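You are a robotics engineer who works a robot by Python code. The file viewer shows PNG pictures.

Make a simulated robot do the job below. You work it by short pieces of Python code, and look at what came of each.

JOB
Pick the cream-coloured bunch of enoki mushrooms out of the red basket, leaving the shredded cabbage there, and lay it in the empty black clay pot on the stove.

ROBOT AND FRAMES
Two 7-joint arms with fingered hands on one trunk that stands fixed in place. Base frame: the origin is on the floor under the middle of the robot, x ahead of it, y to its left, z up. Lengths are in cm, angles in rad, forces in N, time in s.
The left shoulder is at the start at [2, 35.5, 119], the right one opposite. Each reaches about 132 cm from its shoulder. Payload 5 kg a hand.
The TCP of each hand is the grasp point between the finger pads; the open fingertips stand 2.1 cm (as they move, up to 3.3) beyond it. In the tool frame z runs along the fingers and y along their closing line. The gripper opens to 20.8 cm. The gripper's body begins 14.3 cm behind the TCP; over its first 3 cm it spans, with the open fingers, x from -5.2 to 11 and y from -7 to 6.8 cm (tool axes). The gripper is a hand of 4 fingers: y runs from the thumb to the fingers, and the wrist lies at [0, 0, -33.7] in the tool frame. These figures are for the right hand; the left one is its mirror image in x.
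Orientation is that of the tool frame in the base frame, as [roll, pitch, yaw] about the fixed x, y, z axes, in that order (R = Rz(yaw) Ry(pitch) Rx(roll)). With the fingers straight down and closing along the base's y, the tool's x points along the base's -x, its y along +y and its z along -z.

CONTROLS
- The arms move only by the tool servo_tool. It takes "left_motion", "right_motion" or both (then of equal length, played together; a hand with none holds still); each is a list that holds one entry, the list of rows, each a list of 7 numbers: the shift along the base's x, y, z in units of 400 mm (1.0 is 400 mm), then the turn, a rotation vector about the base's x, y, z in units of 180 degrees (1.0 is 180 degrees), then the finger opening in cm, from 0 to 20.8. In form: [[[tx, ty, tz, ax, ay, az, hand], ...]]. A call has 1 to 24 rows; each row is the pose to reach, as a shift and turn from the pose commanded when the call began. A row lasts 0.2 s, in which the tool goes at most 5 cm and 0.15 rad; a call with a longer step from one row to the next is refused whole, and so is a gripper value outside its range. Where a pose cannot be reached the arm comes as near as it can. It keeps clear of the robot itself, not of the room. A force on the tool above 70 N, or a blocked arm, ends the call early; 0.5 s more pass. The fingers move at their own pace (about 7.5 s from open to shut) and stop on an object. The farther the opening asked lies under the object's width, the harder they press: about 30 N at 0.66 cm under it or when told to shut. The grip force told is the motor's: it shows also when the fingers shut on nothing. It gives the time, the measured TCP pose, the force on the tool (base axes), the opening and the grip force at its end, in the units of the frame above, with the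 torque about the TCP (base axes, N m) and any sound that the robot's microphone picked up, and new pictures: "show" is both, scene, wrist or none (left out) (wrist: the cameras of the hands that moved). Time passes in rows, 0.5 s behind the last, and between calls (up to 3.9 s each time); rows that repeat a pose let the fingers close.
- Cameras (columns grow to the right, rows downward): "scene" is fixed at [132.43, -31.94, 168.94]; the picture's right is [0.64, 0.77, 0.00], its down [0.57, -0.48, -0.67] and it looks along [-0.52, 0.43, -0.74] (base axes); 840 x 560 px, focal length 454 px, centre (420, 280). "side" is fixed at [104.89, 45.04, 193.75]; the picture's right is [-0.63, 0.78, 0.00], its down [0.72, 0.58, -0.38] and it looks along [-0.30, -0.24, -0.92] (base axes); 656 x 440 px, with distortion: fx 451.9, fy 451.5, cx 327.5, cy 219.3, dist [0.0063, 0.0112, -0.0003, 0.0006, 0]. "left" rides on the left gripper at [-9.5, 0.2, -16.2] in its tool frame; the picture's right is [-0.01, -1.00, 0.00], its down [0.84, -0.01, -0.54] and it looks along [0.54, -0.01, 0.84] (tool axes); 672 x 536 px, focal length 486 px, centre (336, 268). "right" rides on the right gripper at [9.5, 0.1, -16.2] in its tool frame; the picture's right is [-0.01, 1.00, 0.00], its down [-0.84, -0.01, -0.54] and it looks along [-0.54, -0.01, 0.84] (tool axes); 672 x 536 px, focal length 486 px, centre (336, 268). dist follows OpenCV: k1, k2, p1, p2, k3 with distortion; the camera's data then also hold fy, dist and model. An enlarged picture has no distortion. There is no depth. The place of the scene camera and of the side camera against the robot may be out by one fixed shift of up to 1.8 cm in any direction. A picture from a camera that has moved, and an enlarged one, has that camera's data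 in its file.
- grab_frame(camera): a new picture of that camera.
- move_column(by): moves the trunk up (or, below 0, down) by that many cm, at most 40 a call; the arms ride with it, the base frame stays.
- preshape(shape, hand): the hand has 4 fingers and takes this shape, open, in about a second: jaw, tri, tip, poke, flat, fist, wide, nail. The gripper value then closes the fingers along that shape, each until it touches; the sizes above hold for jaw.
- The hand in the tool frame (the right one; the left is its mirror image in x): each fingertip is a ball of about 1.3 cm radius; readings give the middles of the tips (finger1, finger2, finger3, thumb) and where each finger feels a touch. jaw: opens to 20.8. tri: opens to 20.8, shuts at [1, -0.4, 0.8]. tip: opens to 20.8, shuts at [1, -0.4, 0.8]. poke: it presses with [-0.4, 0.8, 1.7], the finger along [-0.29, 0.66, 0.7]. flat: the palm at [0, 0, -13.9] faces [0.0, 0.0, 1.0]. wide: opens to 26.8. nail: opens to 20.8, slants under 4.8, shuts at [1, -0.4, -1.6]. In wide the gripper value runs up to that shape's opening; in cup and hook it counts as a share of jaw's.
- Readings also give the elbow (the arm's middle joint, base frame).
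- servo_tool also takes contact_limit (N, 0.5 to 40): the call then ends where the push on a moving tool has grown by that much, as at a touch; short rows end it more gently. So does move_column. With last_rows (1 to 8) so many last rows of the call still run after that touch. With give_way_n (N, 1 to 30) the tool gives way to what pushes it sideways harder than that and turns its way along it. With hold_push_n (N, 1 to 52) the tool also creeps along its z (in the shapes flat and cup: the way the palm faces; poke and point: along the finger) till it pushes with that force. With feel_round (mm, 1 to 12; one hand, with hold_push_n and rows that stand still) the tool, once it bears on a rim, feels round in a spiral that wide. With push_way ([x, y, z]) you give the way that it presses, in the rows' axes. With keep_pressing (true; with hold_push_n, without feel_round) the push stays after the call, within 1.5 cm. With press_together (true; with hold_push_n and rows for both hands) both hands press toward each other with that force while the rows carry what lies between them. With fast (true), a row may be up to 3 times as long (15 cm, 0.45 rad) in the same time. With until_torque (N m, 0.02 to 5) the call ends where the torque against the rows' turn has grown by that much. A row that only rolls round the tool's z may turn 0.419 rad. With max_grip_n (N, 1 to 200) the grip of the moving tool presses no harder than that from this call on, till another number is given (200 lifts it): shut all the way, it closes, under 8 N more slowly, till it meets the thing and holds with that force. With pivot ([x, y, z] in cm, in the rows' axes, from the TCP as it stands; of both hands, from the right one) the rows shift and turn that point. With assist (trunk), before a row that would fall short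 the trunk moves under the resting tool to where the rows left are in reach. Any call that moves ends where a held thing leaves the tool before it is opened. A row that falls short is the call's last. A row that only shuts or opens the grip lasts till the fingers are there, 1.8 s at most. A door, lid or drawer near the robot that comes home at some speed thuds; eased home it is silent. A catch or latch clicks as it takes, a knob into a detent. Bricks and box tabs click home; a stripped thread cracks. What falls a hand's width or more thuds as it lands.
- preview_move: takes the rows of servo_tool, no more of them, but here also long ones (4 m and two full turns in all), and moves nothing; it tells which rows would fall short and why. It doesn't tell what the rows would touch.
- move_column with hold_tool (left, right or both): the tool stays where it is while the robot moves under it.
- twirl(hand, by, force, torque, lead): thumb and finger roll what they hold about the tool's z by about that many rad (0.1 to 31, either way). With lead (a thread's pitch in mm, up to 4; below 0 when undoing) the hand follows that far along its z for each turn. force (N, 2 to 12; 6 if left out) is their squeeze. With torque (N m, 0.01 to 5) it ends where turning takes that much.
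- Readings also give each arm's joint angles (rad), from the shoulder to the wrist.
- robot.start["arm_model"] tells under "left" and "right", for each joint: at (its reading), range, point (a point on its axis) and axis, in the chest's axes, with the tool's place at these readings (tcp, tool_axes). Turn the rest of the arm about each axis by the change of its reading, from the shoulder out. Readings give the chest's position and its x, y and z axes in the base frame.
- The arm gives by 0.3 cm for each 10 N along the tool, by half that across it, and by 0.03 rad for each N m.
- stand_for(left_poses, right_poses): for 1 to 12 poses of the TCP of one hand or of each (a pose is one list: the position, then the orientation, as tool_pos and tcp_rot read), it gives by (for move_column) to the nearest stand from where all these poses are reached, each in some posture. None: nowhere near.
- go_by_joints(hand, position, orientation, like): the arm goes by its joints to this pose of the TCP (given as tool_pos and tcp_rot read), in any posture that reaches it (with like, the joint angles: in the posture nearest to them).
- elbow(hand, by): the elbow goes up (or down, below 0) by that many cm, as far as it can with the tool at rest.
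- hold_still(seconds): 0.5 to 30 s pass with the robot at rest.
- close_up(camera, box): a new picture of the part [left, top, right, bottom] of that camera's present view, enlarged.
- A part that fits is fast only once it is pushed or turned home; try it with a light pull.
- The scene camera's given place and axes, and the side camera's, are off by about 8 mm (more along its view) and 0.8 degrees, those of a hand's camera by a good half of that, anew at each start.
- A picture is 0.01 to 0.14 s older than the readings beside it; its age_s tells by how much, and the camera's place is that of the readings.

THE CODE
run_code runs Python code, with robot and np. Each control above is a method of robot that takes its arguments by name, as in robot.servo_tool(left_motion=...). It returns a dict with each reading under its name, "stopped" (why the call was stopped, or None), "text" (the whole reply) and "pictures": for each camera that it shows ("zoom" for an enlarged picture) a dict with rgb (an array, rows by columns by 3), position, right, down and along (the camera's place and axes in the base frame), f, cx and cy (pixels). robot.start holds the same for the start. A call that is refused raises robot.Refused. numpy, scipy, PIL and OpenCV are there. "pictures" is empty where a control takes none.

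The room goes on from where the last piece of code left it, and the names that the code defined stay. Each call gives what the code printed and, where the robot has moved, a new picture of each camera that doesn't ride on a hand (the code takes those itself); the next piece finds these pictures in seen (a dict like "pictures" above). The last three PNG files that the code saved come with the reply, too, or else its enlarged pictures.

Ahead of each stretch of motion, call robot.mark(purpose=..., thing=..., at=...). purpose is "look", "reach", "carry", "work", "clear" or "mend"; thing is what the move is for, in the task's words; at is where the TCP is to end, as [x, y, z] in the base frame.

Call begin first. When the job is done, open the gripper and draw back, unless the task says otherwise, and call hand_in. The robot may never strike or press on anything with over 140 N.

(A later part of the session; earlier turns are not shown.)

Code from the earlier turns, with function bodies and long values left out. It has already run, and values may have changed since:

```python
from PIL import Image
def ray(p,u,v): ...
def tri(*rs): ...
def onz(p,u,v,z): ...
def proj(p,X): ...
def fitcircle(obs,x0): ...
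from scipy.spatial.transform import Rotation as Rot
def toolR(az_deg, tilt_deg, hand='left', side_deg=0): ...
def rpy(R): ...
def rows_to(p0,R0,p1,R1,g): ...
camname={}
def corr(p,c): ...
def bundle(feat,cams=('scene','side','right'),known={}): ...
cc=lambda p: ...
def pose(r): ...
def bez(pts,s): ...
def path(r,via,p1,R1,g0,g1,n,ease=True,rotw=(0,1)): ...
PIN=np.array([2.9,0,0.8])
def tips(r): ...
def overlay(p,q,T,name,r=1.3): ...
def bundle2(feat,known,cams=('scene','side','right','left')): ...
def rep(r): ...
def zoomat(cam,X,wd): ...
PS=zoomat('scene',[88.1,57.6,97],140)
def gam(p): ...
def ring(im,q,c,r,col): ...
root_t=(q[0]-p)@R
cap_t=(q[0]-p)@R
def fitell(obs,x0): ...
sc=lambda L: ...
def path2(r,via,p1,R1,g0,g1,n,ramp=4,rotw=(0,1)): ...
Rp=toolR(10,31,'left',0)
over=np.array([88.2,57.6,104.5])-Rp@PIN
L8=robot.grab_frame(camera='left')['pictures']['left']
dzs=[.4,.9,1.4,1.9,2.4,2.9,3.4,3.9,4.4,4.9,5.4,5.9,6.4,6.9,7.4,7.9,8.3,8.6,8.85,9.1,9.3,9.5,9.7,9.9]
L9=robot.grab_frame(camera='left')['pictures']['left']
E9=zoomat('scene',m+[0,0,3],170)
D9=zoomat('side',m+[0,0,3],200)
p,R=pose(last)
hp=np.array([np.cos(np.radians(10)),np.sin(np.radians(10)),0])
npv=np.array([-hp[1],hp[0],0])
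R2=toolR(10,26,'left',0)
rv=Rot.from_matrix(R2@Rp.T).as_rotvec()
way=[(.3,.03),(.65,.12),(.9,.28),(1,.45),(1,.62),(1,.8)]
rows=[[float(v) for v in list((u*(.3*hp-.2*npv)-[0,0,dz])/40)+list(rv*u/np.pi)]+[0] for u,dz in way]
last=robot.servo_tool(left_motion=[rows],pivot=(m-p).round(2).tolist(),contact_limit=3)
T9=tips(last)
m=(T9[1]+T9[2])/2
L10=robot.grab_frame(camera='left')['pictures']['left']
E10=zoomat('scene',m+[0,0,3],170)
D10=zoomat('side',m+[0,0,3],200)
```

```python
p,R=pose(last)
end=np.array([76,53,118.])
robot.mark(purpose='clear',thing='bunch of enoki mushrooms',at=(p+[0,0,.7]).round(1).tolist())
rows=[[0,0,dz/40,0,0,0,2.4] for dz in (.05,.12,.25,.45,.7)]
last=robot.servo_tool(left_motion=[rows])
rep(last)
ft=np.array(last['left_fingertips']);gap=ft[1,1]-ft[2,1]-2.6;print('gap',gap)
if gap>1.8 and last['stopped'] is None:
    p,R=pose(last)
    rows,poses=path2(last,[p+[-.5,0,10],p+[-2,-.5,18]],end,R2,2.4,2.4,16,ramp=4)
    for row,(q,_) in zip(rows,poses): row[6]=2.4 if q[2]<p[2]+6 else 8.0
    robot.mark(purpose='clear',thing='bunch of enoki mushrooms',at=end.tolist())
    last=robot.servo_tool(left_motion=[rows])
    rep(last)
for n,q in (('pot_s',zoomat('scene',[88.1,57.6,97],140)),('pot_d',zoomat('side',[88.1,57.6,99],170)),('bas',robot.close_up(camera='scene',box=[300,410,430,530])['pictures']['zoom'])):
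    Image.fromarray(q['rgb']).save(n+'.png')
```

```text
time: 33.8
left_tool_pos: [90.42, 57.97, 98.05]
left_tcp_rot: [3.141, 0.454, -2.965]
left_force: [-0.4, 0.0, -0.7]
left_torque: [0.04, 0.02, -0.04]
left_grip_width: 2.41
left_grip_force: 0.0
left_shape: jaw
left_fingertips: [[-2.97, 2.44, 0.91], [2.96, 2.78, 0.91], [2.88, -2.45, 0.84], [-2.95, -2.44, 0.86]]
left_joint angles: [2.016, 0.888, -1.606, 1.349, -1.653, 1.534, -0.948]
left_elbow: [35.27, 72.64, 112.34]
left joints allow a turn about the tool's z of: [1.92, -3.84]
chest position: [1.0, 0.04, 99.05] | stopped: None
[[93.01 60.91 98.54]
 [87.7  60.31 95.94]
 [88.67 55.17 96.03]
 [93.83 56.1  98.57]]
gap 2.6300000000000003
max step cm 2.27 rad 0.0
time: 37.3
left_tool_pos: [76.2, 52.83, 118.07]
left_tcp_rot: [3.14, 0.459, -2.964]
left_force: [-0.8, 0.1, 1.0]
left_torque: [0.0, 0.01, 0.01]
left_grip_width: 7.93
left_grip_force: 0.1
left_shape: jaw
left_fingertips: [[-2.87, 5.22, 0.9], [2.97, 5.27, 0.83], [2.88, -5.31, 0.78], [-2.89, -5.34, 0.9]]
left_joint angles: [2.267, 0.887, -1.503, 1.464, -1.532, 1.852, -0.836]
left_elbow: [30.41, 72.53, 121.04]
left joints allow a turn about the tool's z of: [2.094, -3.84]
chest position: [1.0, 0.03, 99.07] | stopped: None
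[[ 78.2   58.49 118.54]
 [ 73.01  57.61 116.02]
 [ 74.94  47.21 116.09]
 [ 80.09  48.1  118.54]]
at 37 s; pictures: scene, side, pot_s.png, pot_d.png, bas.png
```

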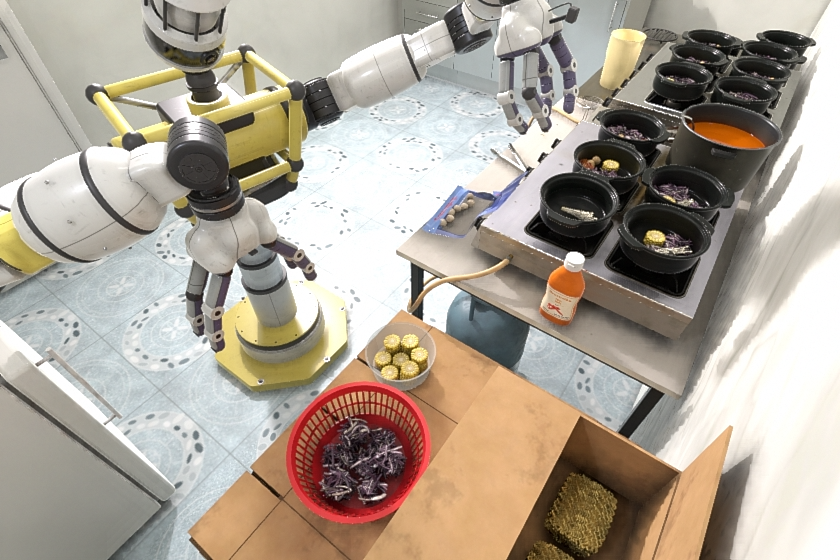

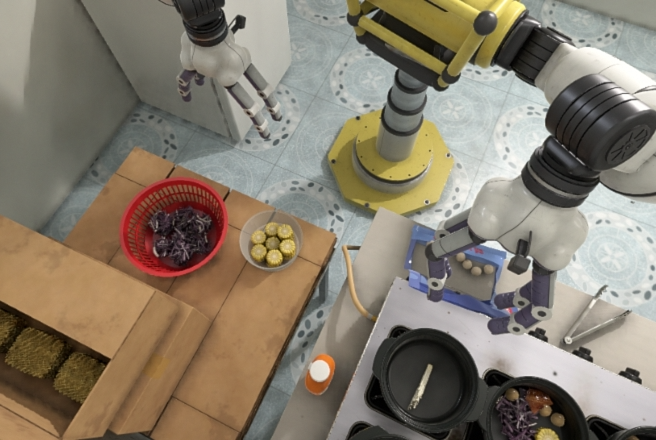

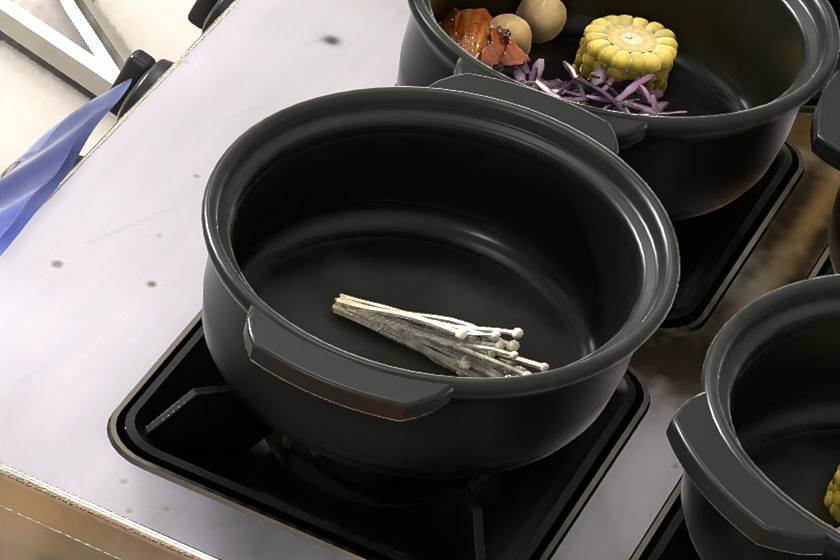

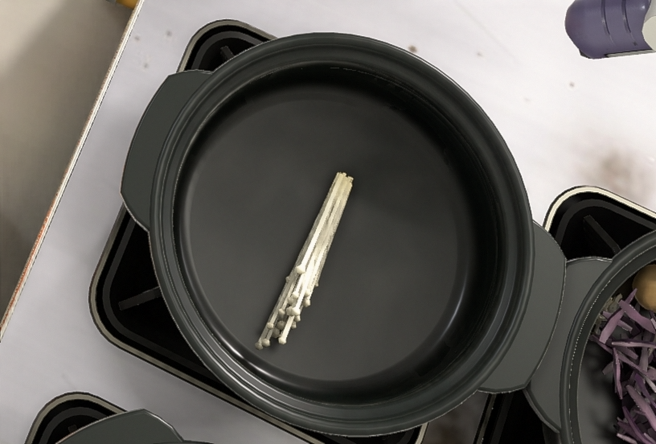

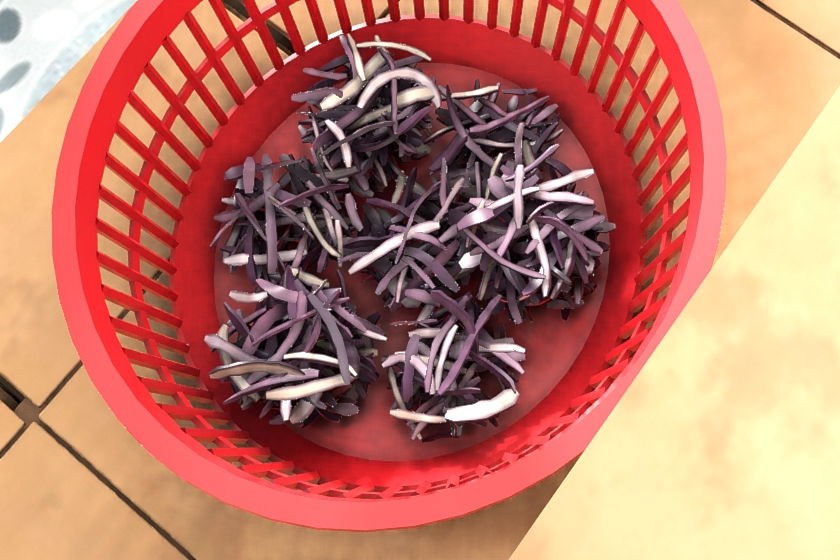

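Request:
hand_in()

```text
Handed in.
```

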